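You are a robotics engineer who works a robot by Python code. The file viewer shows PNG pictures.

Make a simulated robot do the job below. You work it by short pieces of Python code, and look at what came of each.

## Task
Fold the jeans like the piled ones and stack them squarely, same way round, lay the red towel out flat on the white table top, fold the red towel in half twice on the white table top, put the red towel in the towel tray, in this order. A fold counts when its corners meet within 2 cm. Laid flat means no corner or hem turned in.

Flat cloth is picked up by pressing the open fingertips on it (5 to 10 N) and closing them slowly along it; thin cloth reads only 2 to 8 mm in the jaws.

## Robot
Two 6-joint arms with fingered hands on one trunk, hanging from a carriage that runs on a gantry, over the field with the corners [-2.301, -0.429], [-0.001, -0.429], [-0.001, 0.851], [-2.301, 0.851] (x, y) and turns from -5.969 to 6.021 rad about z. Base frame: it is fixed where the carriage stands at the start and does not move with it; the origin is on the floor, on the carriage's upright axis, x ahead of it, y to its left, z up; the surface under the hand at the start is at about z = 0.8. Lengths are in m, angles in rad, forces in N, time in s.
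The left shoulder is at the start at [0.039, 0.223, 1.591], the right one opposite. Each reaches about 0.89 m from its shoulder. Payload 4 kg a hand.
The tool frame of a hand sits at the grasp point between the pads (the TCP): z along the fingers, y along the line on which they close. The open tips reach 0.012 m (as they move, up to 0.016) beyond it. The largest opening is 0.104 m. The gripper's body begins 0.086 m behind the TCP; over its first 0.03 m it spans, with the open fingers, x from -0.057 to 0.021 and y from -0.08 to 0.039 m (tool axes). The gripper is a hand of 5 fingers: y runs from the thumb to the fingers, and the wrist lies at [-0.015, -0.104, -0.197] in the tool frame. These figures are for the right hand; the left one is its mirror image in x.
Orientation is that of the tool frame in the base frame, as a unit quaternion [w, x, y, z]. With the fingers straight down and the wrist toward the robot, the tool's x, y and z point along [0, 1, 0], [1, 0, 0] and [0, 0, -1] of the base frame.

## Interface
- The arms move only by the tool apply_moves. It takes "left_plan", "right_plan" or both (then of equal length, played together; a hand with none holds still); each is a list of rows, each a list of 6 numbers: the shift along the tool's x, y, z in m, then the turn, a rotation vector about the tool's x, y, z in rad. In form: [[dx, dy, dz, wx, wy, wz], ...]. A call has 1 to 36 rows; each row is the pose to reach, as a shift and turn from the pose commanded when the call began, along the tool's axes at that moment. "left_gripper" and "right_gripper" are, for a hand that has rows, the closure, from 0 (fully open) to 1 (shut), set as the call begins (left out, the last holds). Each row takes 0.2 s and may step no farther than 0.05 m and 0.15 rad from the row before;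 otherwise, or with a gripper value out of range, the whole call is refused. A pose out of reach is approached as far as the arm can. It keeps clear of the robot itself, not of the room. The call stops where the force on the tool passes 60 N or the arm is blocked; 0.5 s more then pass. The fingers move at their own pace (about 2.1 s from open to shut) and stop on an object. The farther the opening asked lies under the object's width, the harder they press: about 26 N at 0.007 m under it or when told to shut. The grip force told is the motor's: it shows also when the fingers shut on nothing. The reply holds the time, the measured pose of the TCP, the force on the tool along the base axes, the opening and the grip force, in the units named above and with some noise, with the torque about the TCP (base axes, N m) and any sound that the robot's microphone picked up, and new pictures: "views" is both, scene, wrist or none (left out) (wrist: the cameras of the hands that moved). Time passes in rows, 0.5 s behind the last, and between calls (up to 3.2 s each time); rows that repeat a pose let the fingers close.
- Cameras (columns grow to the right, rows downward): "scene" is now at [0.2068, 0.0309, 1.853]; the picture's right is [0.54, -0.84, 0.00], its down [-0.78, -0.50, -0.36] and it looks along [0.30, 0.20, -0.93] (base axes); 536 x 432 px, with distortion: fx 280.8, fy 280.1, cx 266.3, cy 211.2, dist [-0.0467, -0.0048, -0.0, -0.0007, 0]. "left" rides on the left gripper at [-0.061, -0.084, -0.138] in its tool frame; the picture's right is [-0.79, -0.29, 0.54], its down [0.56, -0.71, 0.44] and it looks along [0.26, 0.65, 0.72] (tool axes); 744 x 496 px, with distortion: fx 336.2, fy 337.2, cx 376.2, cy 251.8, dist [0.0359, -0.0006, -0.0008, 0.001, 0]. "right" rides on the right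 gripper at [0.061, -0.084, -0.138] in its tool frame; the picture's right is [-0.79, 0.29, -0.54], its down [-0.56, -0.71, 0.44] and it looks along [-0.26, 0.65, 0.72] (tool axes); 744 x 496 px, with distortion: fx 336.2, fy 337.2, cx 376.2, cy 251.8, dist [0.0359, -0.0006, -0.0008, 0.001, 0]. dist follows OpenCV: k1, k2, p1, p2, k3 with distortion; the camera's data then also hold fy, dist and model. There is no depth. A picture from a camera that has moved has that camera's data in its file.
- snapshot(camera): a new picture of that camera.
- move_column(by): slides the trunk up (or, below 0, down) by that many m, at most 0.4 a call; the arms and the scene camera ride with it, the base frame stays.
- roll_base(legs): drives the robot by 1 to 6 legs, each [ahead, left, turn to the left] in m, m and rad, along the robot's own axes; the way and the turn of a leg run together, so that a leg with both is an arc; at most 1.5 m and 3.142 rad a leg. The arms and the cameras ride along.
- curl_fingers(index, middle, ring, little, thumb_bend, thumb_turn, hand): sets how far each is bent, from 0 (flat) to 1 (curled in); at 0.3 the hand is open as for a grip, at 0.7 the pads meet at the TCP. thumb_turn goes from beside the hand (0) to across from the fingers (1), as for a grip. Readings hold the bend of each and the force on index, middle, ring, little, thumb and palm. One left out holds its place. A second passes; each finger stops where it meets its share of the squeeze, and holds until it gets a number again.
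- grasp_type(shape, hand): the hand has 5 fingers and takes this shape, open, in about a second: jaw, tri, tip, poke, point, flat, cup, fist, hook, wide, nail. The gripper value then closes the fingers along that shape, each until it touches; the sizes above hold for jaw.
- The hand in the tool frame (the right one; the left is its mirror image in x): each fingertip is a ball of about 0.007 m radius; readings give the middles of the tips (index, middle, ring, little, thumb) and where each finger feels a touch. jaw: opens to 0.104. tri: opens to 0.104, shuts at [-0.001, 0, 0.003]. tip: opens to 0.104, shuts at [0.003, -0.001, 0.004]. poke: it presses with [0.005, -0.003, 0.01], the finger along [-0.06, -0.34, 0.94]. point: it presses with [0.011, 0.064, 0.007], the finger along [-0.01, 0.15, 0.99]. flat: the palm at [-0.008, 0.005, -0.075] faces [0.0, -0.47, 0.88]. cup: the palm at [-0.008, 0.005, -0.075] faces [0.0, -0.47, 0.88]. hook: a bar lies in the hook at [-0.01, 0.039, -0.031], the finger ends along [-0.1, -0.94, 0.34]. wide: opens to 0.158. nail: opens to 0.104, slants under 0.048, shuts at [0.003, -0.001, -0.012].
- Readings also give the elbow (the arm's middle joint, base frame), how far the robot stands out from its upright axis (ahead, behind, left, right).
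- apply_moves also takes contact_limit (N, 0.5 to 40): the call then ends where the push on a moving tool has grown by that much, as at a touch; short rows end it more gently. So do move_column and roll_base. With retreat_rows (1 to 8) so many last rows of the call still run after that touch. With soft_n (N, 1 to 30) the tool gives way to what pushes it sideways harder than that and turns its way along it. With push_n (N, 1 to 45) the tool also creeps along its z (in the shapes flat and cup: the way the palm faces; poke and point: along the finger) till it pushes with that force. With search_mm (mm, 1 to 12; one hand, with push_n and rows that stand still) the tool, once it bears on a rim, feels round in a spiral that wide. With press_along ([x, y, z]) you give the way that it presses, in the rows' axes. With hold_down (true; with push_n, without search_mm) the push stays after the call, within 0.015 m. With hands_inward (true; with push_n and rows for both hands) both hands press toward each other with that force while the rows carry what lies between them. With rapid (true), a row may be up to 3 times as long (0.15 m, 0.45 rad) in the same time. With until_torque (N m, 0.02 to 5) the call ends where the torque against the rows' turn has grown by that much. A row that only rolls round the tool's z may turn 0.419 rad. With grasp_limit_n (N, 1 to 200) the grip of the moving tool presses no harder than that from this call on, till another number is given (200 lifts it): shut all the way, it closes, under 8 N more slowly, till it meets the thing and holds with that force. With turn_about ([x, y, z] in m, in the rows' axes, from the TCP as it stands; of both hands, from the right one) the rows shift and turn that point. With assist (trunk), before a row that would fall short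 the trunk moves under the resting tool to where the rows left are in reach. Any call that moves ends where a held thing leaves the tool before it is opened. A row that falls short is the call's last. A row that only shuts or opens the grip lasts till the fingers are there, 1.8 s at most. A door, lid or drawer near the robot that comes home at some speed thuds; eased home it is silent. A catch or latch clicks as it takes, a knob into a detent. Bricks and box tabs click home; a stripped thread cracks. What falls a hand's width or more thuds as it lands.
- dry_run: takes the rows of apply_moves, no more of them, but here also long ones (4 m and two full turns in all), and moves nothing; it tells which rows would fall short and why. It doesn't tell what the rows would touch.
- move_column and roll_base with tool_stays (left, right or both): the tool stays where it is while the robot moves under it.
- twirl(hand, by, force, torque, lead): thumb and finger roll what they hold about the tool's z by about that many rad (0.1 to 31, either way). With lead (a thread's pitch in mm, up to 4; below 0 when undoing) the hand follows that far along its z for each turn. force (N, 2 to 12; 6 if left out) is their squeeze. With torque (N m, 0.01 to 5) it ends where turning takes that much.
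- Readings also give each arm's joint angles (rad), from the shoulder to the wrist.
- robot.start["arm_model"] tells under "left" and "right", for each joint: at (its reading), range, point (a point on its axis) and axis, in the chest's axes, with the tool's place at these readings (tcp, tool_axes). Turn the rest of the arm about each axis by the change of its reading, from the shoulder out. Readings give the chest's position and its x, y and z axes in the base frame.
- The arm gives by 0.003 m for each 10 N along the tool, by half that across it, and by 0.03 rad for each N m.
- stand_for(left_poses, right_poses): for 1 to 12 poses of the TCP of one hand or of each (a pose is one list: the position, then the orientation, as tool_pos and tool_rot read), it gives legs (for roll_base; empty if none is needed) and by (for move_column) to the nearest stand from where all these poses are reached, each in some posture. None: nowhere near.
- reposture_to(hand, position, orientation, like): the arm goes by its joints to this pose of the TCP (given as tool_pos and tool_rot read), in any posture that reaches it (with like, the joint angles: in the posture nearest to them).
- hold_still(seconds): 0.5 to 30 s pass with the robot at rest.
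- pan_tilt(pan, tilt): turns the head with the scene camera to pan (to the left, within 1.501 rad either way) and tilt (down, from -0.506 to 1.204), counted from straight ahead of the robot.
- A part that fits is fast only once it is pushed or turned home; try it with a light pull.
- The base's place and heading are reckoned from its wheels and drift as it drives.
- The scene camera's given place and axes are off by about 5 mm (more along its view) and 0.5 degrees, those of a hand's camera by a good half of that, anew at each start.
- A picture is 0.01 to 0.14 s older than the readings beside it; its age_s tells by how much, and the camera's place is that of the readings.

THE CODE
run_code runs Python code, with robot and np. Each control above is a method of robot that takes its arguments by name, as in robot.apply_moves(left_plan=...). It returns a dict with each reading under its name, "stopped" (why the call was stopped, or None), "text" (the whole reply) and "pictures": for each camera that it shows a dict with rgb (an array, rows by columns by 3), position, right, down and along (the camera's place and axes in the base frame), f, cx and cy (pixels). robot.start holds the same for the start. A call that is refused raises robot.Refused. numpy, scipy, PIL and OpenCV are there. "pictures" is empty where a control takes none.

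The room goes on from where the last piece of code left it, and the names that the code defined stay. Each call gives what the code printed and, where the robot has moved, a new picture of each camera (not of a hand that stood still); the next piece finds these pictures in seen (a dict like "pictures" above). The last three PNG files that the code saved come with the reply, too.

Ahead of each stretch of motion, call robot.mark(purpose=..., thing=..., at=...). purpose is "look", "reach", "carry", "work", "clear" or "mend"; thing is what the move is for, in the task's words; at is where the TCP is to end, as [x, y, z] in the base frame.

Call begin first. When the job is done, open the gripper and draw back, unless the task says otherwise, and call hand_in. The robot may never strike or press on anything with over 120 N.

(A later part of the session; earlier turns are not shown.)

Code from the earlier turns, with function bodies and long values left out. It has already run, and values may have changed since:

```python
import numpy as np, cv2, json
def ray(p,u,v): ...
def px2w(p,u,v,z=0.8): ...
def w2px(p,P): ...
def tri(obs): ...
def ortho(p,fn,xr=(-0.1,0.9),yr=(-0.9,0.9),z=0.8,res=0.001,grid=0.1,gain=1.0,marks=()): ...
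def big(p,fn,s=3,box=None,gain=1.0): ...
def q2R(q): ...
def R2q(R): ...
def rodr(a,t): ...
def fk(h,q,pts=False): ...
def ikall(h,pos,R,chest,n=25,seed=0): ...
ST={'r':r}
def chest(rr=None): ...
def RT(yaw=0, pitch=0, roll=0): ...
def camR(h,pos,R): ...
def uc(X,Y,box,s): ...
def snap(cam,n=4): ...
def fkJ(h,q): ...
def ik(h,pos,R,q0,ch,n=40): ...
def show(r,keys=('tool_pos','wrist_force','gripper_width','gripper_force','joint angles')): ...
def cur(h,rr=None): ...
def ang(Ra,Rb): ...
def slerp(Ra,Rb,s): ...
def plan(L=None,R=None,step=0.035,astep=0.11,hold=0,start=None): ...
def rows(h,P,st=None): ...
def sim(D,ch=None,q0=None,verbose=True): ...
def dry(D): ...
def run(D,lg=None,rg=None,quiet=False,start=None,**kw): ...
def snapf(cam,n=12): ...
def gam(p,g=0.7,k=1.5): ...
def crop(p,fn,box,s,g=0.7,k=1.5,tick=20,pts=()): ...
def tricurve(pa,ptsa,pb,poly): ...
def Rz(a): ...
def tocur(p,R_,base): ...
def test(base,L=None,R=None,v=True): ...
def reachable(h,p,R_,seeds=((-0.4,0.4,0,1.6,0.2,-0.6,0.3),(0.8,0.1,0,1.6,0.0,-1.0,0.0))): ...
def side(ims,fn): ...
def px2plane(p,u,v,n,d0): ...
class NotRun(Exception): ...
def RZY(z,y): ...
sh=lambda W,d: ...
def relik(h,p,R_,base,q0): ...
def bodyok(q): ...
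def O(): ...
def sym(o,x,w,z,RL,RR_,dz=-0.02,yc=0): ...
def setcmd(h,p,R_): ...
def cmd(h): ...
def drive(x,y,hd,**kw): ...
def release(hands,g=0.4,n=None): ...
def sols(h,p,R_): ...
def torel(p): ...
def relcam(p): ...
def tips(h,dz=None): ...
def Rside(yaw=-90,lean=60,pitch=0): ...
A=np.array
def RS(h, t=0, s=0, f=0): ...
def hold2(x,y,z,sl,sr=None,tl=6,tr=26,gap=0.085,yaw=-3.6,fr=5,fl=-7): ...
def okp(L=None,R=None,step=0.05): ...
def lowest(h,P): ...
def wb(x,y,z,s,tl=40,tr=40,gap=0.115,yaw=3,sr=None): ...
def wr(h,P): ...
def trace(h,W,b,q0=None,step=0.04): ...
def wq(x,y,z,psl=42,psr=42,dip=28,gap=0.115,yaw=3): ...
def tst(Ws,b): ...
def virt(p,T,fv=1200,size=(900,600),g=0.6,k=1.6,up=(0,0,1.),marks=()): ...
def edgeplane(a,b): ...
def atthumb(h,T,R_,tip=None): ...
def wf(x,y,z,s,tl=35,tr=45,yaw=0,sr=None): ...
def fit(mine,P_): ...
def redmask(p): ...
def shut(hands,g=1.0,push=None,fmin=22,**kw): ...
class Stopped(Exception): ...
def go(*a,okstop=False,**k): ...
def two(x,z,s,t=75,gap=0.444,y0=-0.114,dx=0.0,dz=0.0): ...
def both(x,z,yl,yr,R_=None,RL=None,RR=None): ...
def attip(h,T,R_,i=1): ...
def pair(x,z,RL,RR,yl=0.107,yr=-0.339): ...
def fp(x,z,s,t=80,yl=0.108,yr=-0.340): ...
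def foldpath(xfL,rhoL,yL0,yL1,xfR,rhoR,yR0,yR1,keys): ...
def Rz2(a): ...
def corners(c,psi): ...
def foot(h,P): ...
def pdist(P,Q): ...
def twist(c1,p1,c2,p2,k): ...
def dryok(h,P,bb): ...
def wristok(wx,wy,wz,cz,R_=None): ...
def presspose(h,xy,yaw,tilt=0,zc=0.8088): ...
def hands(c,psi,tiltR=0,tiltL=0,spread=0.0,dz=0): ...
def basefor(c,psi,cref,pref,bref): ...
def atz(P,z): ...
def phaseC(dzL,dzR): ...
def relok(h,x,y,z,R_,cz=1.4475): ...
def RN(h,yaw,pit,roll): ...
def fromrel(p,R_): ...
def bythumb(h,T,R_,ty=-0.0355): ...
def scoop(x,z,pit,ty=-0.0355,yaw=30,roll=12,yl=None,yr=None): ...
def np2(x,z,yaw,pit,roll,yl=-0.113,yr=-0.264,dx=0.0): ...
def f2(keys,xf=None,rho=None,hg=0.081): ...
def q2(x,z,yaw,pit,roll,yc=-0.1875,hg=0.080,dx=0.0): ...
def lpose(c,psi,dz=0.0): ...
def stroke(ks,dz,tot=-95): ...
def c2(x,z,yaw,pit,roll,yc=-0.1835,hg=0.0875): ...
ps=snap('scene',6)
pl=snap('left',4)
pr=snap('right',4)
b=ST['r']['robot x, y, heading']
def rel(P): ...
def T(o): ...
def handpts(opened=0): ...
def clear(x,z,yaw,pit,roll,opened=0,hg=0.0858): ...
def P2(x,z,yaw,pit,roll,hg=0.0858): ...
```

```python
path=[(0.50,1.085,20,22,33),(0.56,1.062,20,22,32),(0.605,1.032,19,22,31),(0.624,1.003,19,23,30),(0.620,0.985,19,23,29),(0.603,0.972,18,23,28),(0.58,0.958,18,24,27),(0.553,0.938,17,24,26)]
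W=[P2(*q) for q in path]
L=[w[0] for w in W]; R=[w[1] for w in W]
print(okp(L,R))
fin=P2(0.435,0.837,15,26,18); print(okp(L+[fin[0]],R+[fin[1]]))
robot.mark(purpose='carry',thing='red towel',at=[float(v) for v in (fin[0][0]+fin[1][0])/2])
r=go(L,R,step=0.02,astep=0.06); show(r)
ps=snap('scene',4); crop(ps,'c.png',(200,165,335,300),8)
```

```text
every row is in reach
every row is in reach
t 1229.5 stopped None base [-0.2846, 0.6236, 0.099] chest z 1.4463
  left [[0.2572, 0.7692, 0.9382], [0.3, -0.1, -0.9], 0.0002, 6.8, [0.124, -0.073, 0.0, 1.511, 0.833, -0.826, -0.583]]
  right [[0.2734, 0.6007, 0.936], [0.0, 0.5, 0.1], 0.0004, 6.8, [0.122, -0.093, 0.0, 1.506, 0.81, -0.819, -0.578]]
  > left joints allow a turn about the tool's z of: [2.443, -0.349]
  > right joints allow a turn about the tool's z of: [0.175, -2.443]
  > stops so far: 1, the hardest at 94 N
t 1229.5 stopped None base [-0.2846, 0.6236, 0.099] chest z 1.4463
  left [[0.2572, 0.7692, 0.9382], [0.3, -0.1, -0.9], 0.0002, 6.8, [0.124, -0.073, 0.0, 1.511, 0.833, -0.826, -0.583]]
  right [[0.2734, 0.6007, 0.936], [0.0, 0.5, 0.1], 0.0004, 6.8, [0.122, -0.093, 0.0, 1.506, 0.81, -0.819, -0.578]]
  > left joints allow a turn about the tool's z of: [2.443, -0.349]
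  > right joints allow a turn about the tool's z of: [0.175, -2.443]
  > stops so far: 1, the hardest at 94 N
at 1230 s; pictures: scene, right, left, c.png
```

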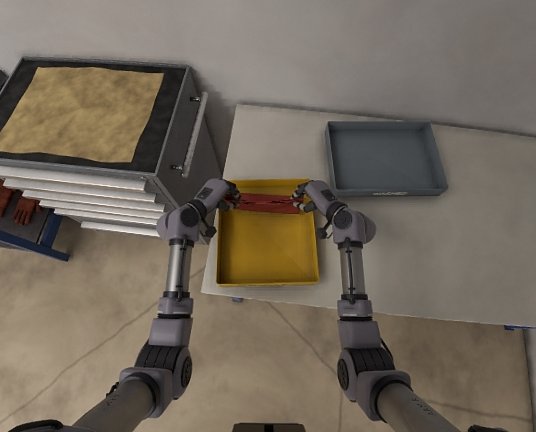

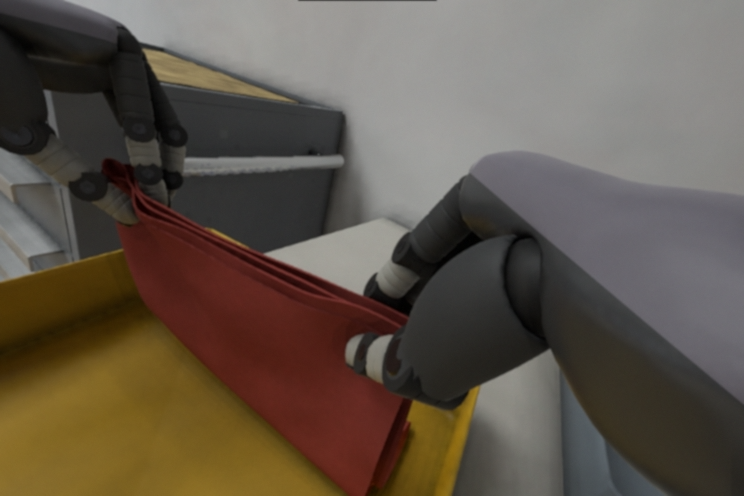

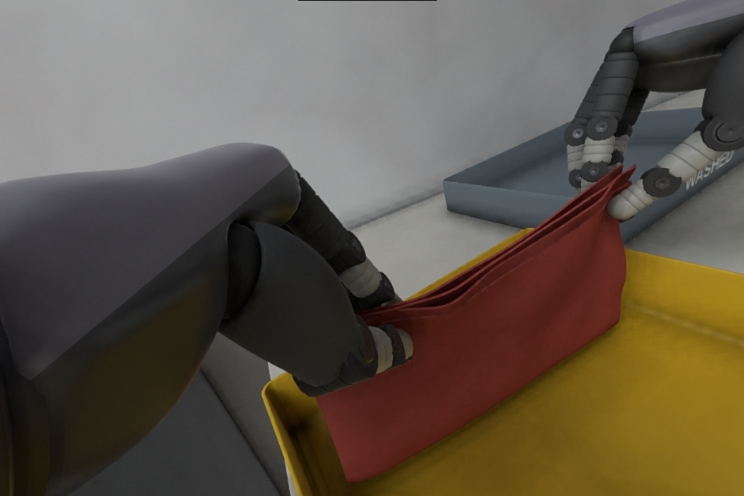

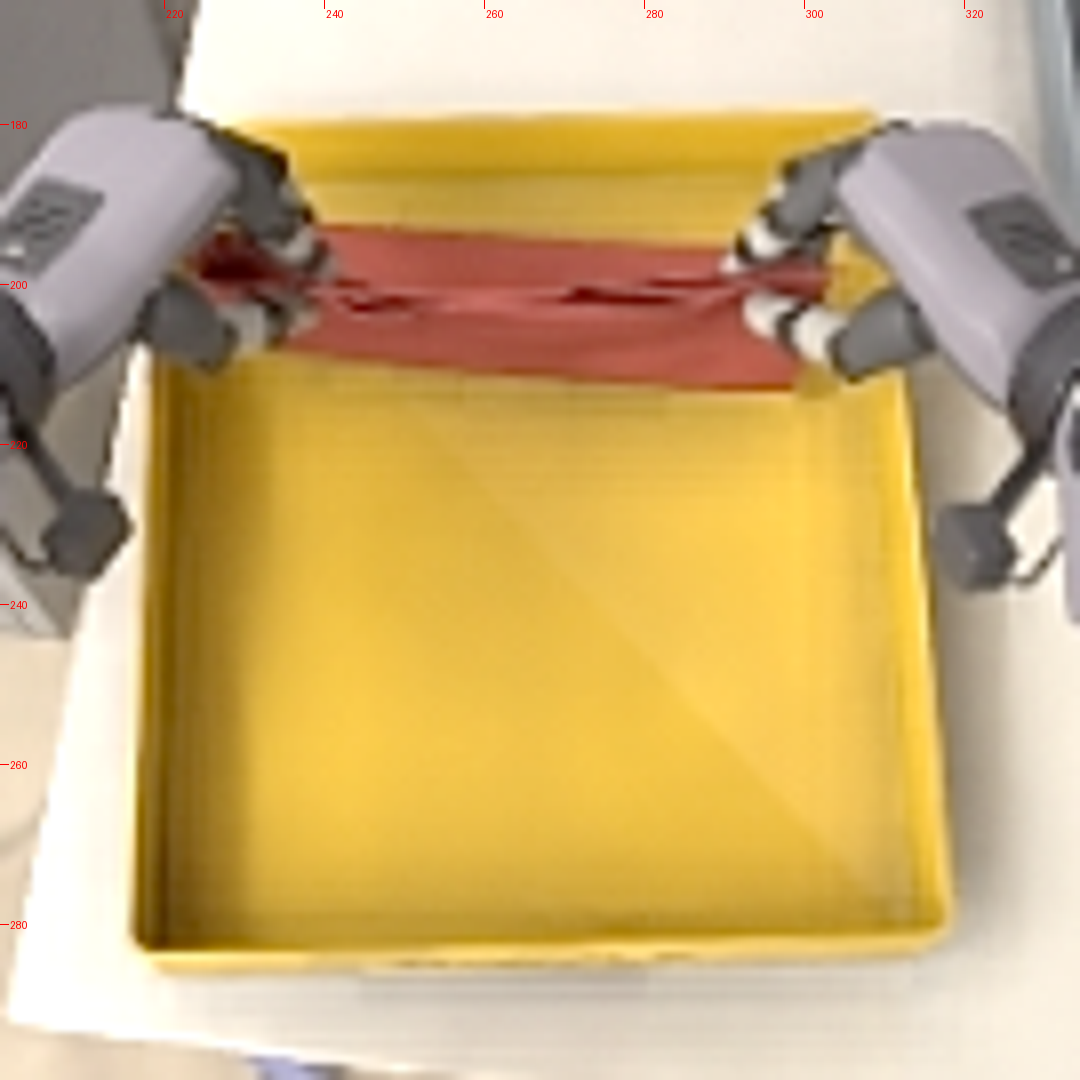

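```python
pl=snap('left',4); pr=snap('right',4)
crop(pl,'l.png',(240,150,700,496),2)
crop(pr,'r.png',(60,140,520,496),2)
for u,v in [(240,192.5),(265,193.5),(292,195)]: print('far',np.round(rel(px2w(ps,u,v,0.81)),3))
for u,v in [(235,208),(265,211),(299,213)]: print('bend',np.round(rel(px2w(ps,u,v,0.82)),3))
print(np.round(rel(px2w(pr,410,425,0.808)),3), np.round(rel(px2w(pr,378,490,0.808)),3), np.round(rel(px2w(pl,350,480,0.815)),3))
```

```text
far [0.636 0.097 0.81 ]
far [0.632 0.009 0.81 ]
far [ 0.627 -0.086  0.81 ]
bend [0.573 0.111 0.82 ]
bend [0.562 0.008 0.82 ]
bend [ 0.555 -0.107  0.82 ]
[ 0.624 -0.109  0.808] [ 0.566 -0.111  0.808] [0.579 0.136 0.815]
at 1230 s; pictures: l.png, r.png
```

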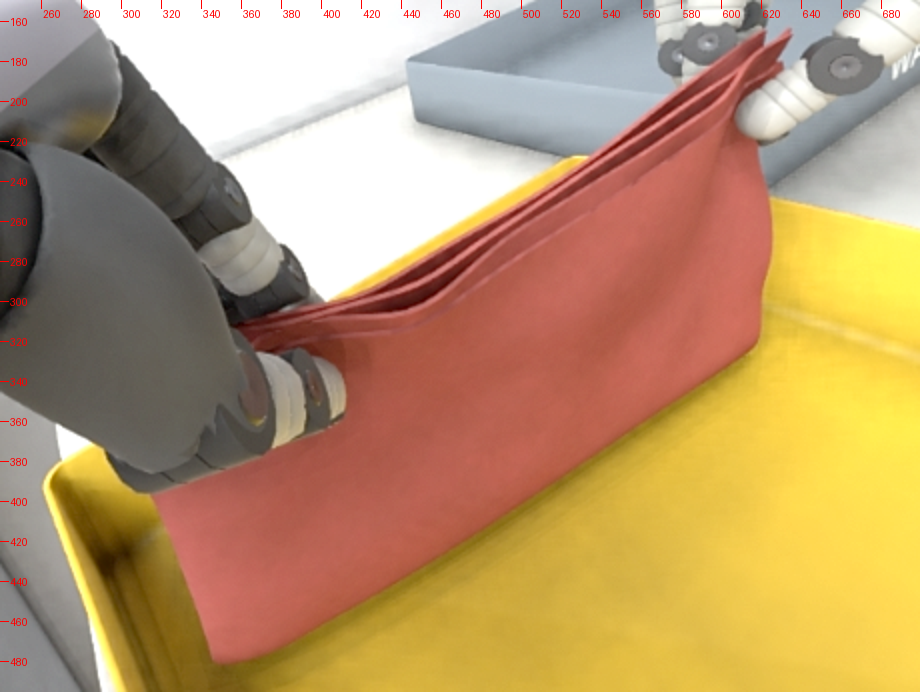

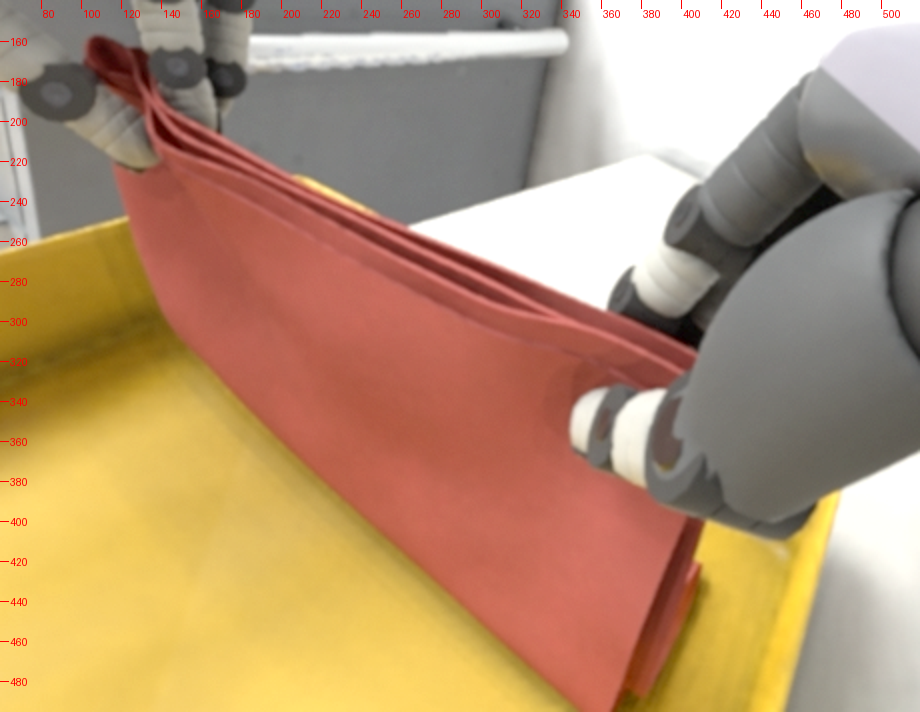

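```python
path=[(0.524,0.914,16.5,24.5,24),(0.495,0.888,16,25,22),(0.468,0.863,15.5,25.5,20),(0.449,0.846,15,26,18.5),(0.438,0.837,15,26,18)]
W=[P2(*q,hg=0.0862) for q in path]
L=[w[0] for w in W]; R=[w[1] for w in W]
r=go(L,R,step=0.018,astep=0.06)
ps=snap('scene',4); crop(ps,'c.png',(200,165,335,300),8)
```

```text
t 1232.1 stopped None base [-0.2846, 0.6236, 0.099] chest z 1.4463
  left [[0.1423, 0.7556, 0.8359], [0.4, -1.6, -0.3], 0.0002, 6.8, [-0.183, -0.126, 0.0, 1.532, 0.97, -0.546, -0.963]]
  right [[0.1591, 0.5845, 0.8354], [-0.3, 1.5, -0.8], 0.0004, 6.8, [-0.183, -0.122, 0.0, 1.527, 0.979, -0.539, -0.967]]
  > left joints allow a turn about the tool's z of: [2.443, -0.175]
  > right joints allow a turn about the tool's z of: [0.175, -2.618]
  > stops so far: 1, the hardest at 94 N
at 1232 s; pictures: scene, right, left, c.png
```

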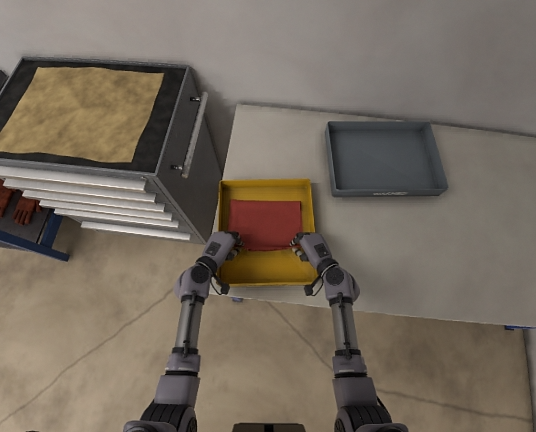

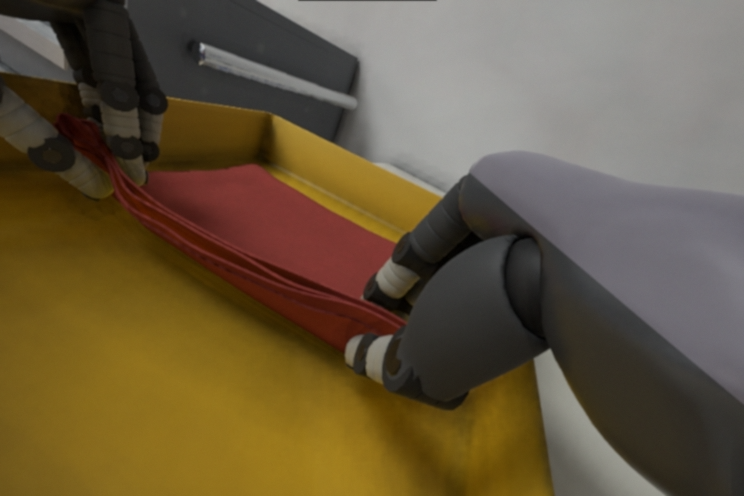

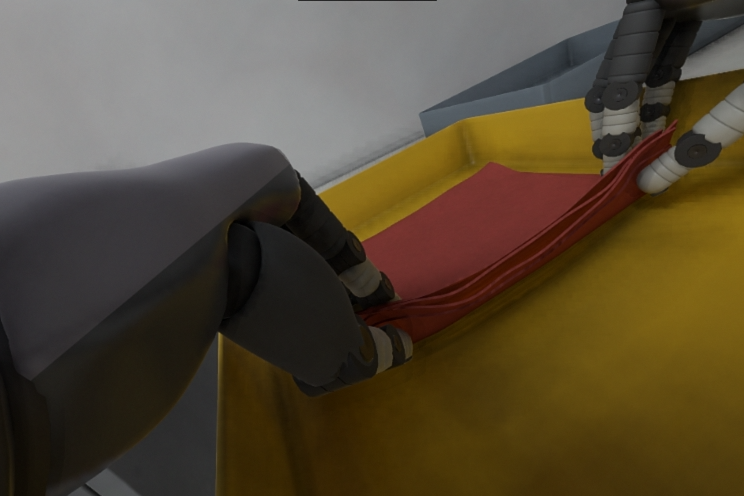

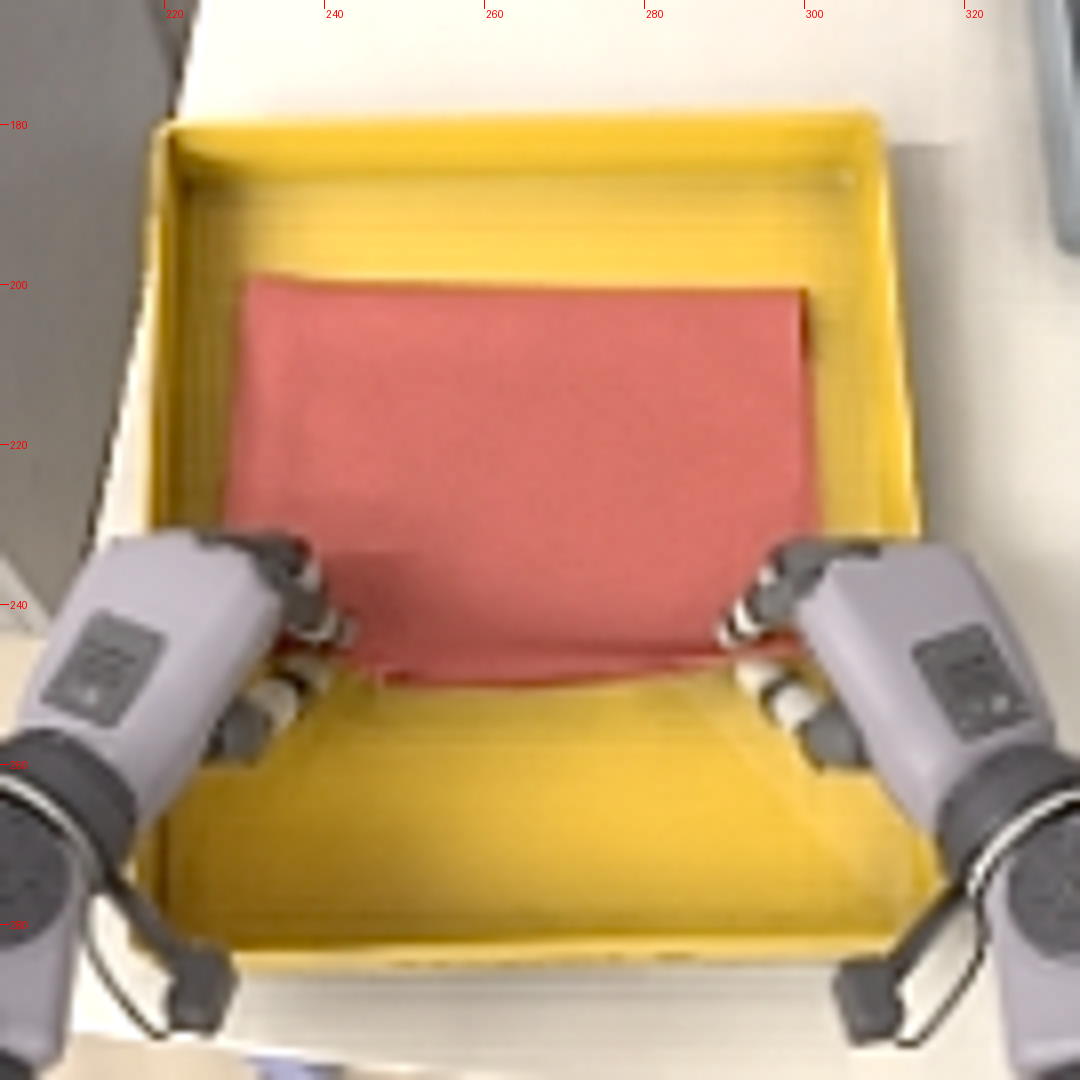

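```python
print(clear(0.422,0.843,15,26,18,opened=0.8))
robot.mark(purpose='clear',thing='red towel',at=[float(v) for v in (P2(0.36,1.0,15,26,18)[0][0]+P2(0.36,1.0,15,26,18)[1][0])/2])
path=[(0.438,0.837),(0.438,0.8375),(0.438,0.838),(0.4375,0.839),(0.436,0.840),(0.432,0.841),(0.427,0.8425),(0.422,0.844)]
W=[P2(x,z,15,26,18,hg=0.0855) for x,z in path]
D={'left':[w[0] for w in W],'right':[w[1] for w in W]}
st={h:cmd(h) for h in D}
print(dry(D).split('\n')[0])
```

```text
[0.013 0.012 0.013]
every row is in reach
at 1232 s; pictures: scene
```

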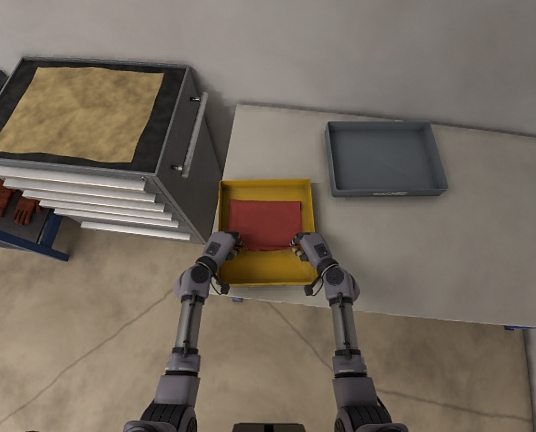

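```python
r=run(D,lg=0.52,rg=0.52,start=st)
for h in D: setcmd(h,*D[h][-1])
ps=snap('scene',4); crop(ps,'c.png',(200,165,335,300),8)
```

```text
t 1235.0 stopped None base [-0.2846, 0.6236, 0.099] chest z 1.4463
  left [[0.1253, 0.7518, 0.8426], [1.1, -0.4, -0.5], 0.049, 0.0, [-0.236, -0.138, 0.0, 1.6, 0.941, -0.562, -0.944]]
  right [[0.1428, 0.5833, 0.8416], [-1.0, -0.2, 0.3], 0.0498, 0.0, [-0.237, -0.134, 0.0, 1.597, 0.948, -0.555, -0.944]]
  > left joints allow a turn about the tool's z of: [2.443, 0.0]
  > right joints allow a turn about the tool's z of: [0.175, -2.443]
  > stops so far: 1, the hardest at 94 N
at 1235 s; pictures: scene, right, left, c.png
```

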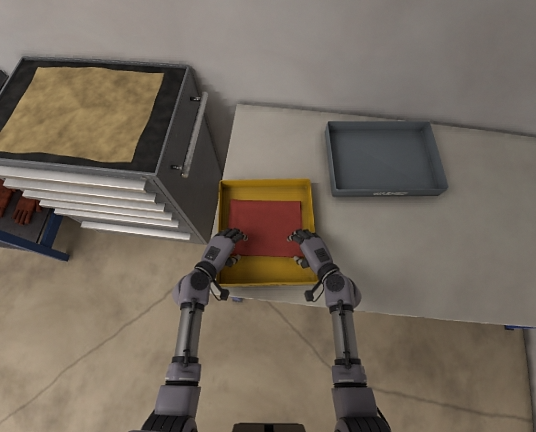

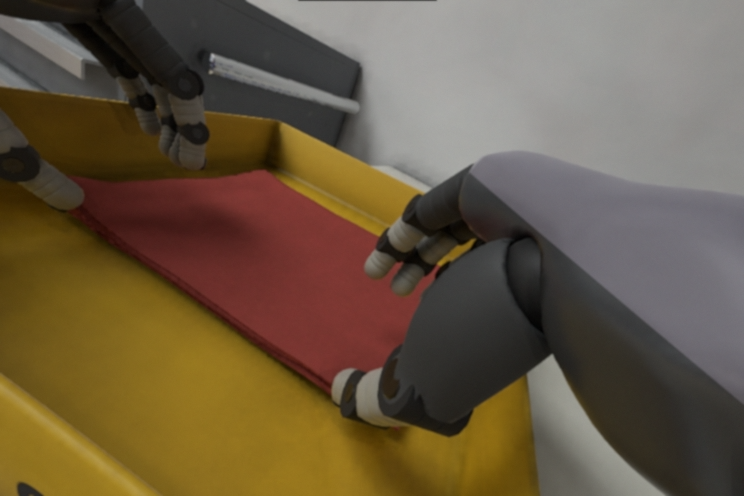

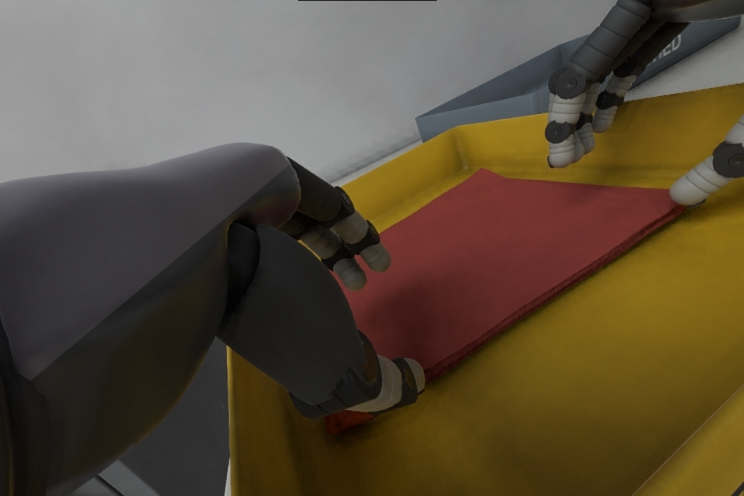

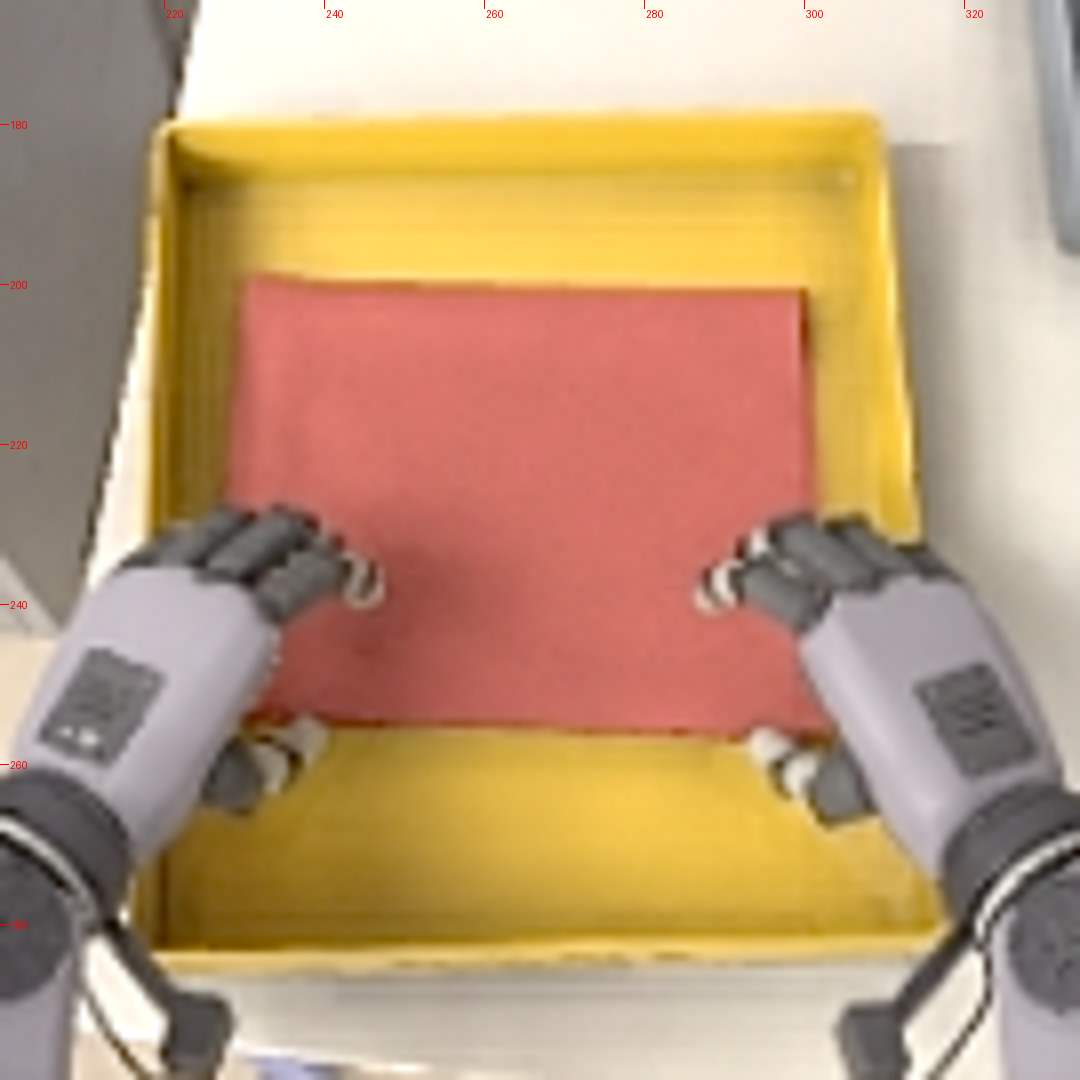

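```python
def camproj(h,P,X):
    sg=1 if h=='right' else -1
    c=A([0.061*sg,-0.084,-0.138]); rt=A([-0.79,0.29*sg,-0.54*sg]); dn=A([-0.56*sg,-0.71,0.44]); al=A([-0.26*sg,0.65,0.72])
    v=P[1].T@(A(X)-P[0])-c
    return np.round([376+336*v@rt/(v@al),252+337*v@dn/(v@al),1000*np.linalg.norm(v)])
C=fromrel([0.413,-0.115,0.808],np.eye(3))[0]; C2=fromrel([0.61,-0.11,0.808],np.eye(3))[0]; C3=fromrel([0.42,0.13,0.808],np.eye(3))[0]
for x,z,hg,o in [(0.422,0.844,0.0855,(15,26,18)),(0.39,0.90,0.17,(15,26,18)),(0.38,0.90,0.17,(15,15,15)),(0.38,0.91,0.17,(20,10,15)),(0.36,0.92,0.16,(15,15,12)),(0.40,0.90,0.18,(25,10,15))]:
    L,R=P2(x,z,*o,hg=hg)
    print(x,z,hg,o,'R',camproj('right',R,C),camproj('right',R,C2),'L',camproj('left',L,C),camproj('left',L,C3),okp([L],[R])[:30])
```

```text
0.422 0.844 0.0855 (15, 26, 18) R [392. 417. 188.] [452. 280. 355.] L [668. 207. 293.] [337. 420. 194.] every row is in reach
0.39 0.9 0.17 (15, 26, 18) R [273. 366. 262.] [373. 274. 415.] L [691. 216. 397.] [459. 370. 263.] every row is in reach
0.38 0.9 0.17 (15, 15, 15) R [288. 330. 272.] [386. 233. 417.] L [672. 173. 396.] [445. 335. 273.] every row is in reach
0.38 0.91 0.17 (20, 10, 15) R [297. 325. 283.] [405. 230. 420.] L [631. 165. 407.] [437. 330. 284.] every row is in reach
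0.36 0.92 0.16 (15, 15, 12) R [299. 333. 296.] [385. 240. 443.] L [649. 179. 402.] [434. 338. 298.] every row is in reach
0.4 0.9 0.18 (25, 10, 15) R [279. 322. 270.] [409. 233. 400.] L [632. 150. 410.] [455. 328. 269.] every row is in reach
at 1235 s; pictures: scene
```

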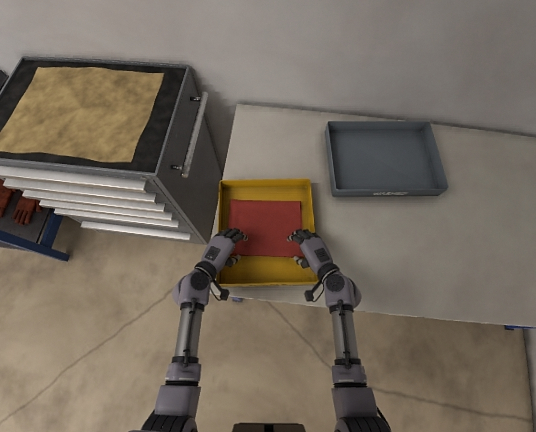

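```python
path=[(0.421,0.865,0.0855,(15,25.5,18)),(0.418,0.892,0.09,(15,24,17.5)),(0.408,0.91,0.115,(15,22,17)),(0.39,0.917,0.165,(15,19,16))]
W=[P2(x,z,*o,hg=hg) for x,z,hg,o in path]
r=go([w[0] for w in W],[w[1] for w in W],step=0.025,astep=0.08)
ps=snap('scene',6); pl=snap('left',6); pr=snap('right',6)
crop(ps,'c.png',(200,165,335,300),8)
uv=w2px(pr,C); print(uv); u,v=[int(t) for t in uv[:2]]
crop(pr,'r.png',(u-70,v-70,u+90,v+50),7,tick=10)
uv=w2px(pl,C); print(uv); u,v=[int(t) for t in uv[:2]]
crop(pl,'l.png',(u-80,v-50,min(744,u+50),v+50),8,tick=10)
```

```text
t 1236.7 stopped None base [-0.2846, 0.6236, 0.099] chest z 1.4463
  left [[0.0861, 0.8268, 0.9157], [-0.5, -0.1, 0.5], 0.049, 0.0, [-0.368, -0.002, 0.0, 1.97, 0.661, -0.773, -0.501]]
  right [[0.1206, 0.4982, 0.9155], [0.4, -0.1, 0.0], 0.0498, 0.0, [-0.372, 0.003, 0.0, 1.974, 0.649, -0.768, -0.48]]
  > left joints allow a turn about the tool's z of: [2.094, -0.349]
  > right joints allow a turn about the tool's z of: [0.349, -2.094]
  > stops so far: 1, the hardest at 94 N
[275.811 365.068]
[693.285 204.278]
at 1237 s; pictures: scene, right, left, c.png, r.png, l.png
```

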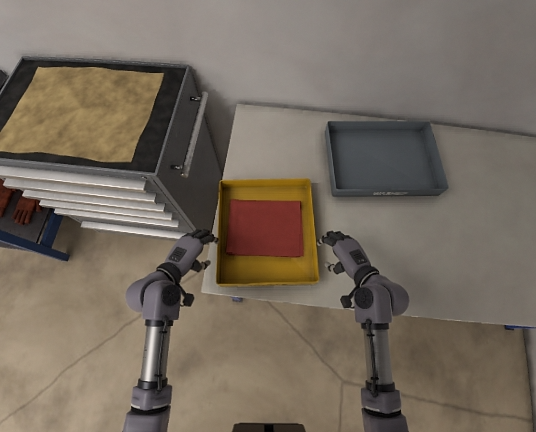

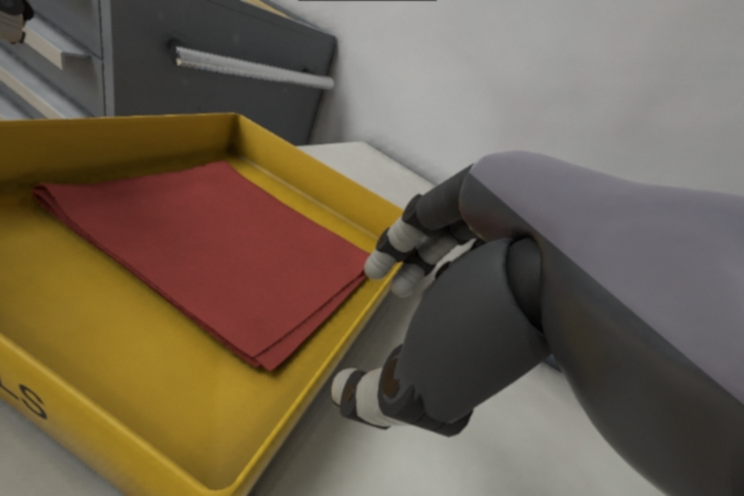

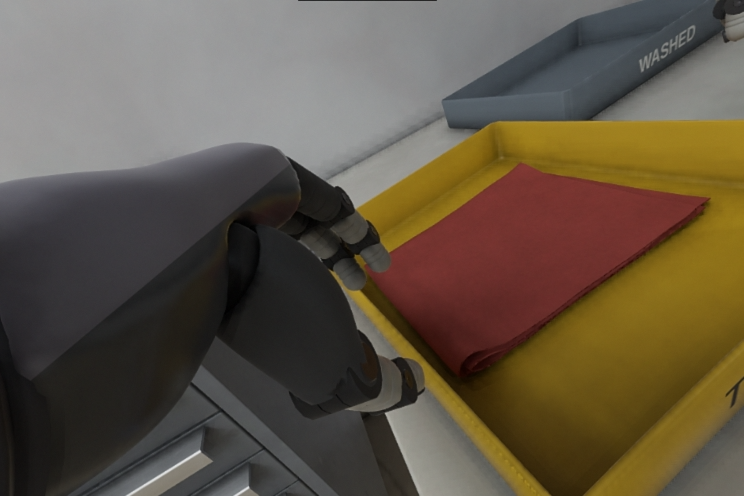

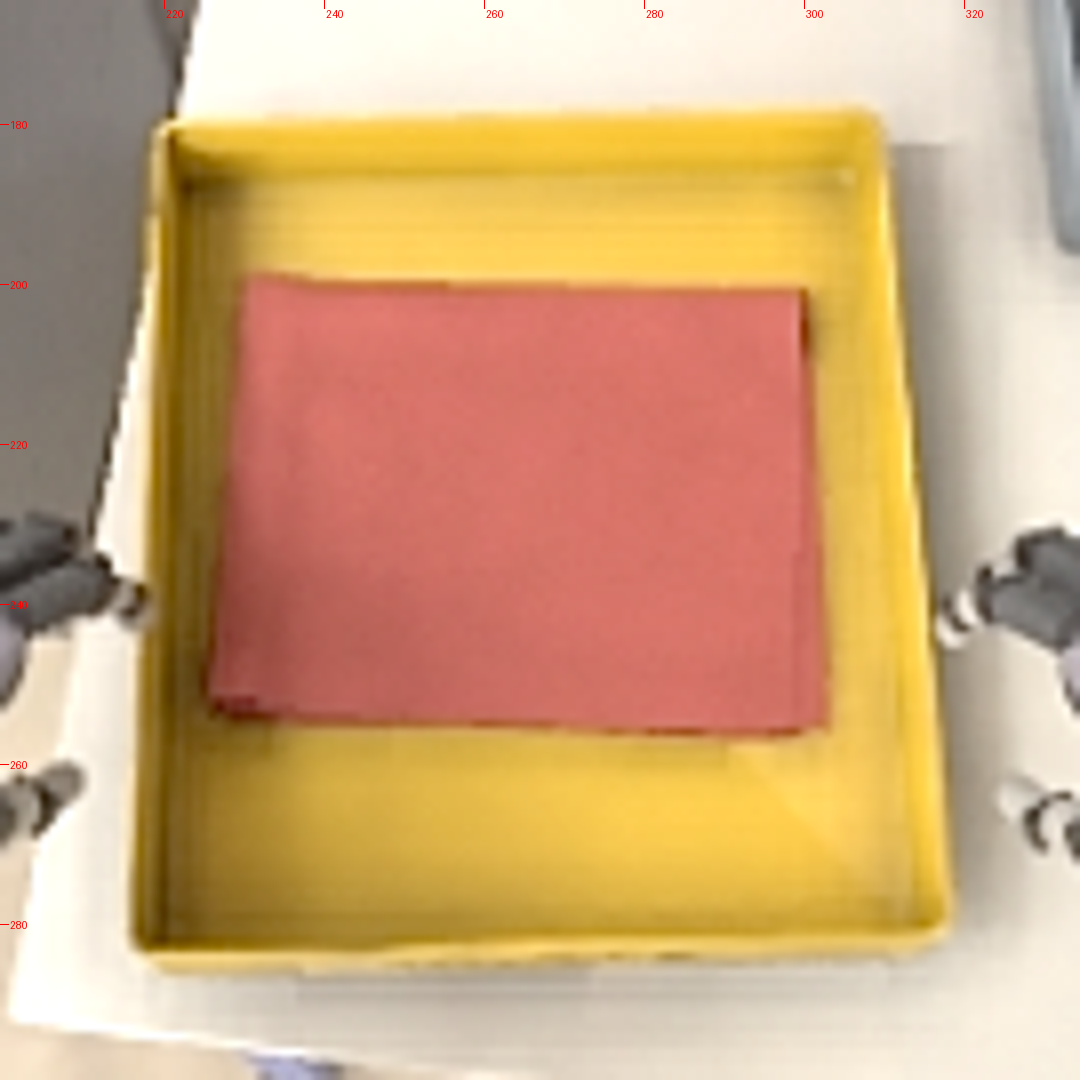

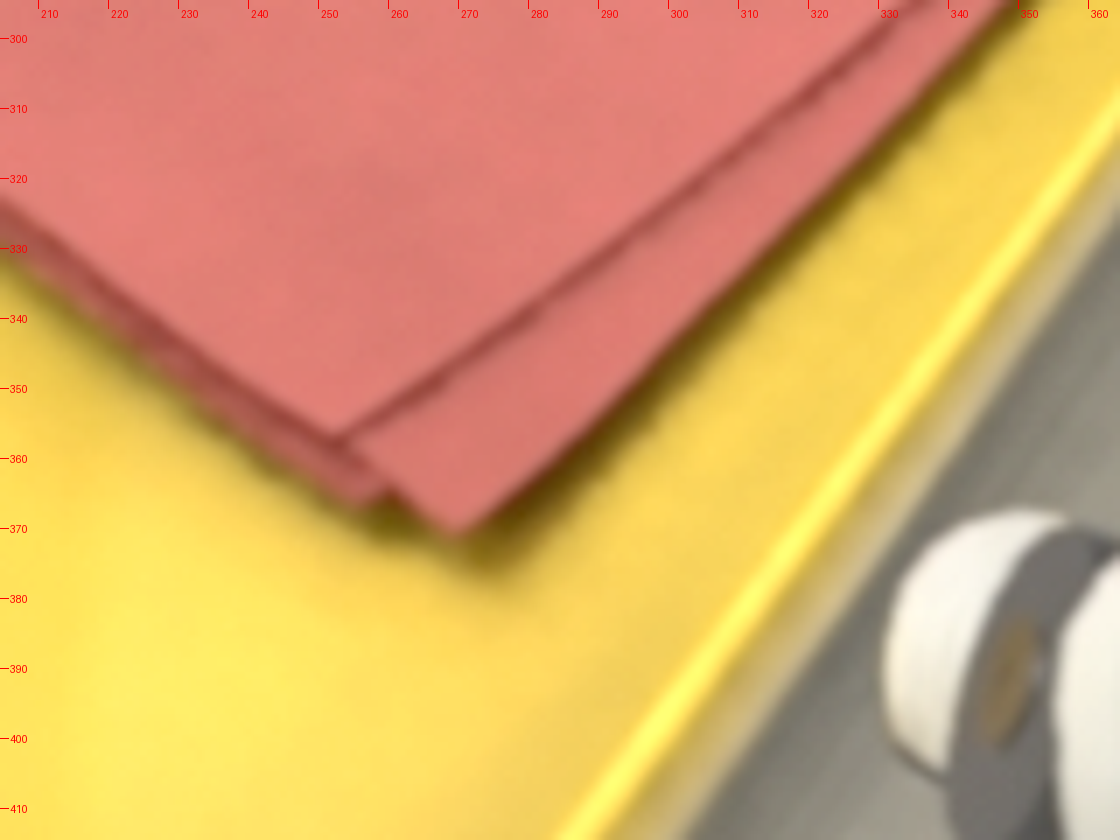

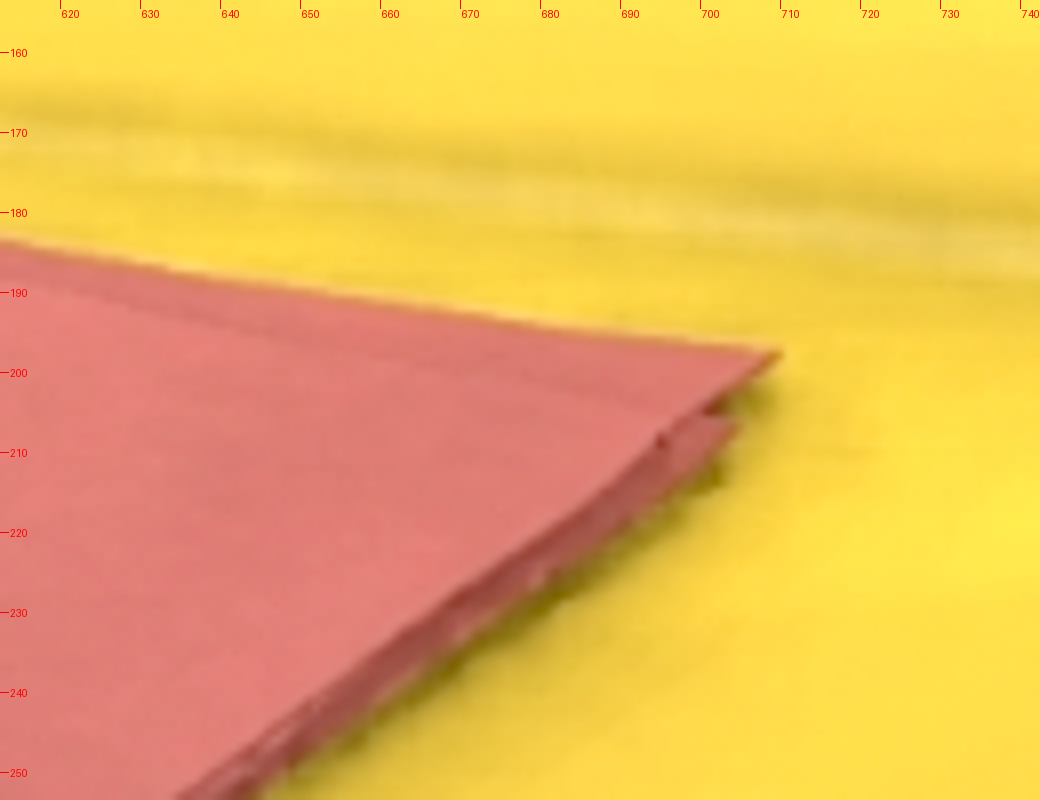

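```python
cs={}
for nm,a,c in [('top',(252.5,357),(695,207)),('second',(269.5,371),(710,197.5)),('third',(255.5,366),(705,206.5))]:
    t=tri([(pr,*a),(pl,*c)]); cs[nm]=t[0]; print(nm,np.round(rel(t[0]),4),np.round(t[1],4),' plane R',np.round(rel(px2w(pr,*a,0.81)),4))
for a in cs:
    for c in cs:
        if a<c: print(a,c,round(float(np.linalg.norm(cs[a]-cs[c])),4))
pr=snap('right',12); pl=snap('left',12)
crop(pr,'r.png',(200,320,300,390),11,g=0.5,k=1.6,tick=10)
crop(pr,'r2.png',(20,150,400,390),3,g=0.6,k=1.5,tick=20)
crop(pl,'l.png',(440,150,730,390),4,g=0.55,k=1.6,tick=20)
```

```text
top [ 0.403 -0.101  0.816] [0.001 0.001]  plane R [ 0.406 -0.099  0.81 ]
second [ 0.403 -0.117  0.815] [0.001 0.001]  plane R [ 0.405 -0.115  0.81 ]
third [ 0.4   -0.106  0.814] [0.001 0.001]  plane R [ 0.402 -0.105  0.81 ]
second top 0.016
second third 0.0106
third top 0.0069
at 1237 s; pictures: r.png, r2.png, l.png
```

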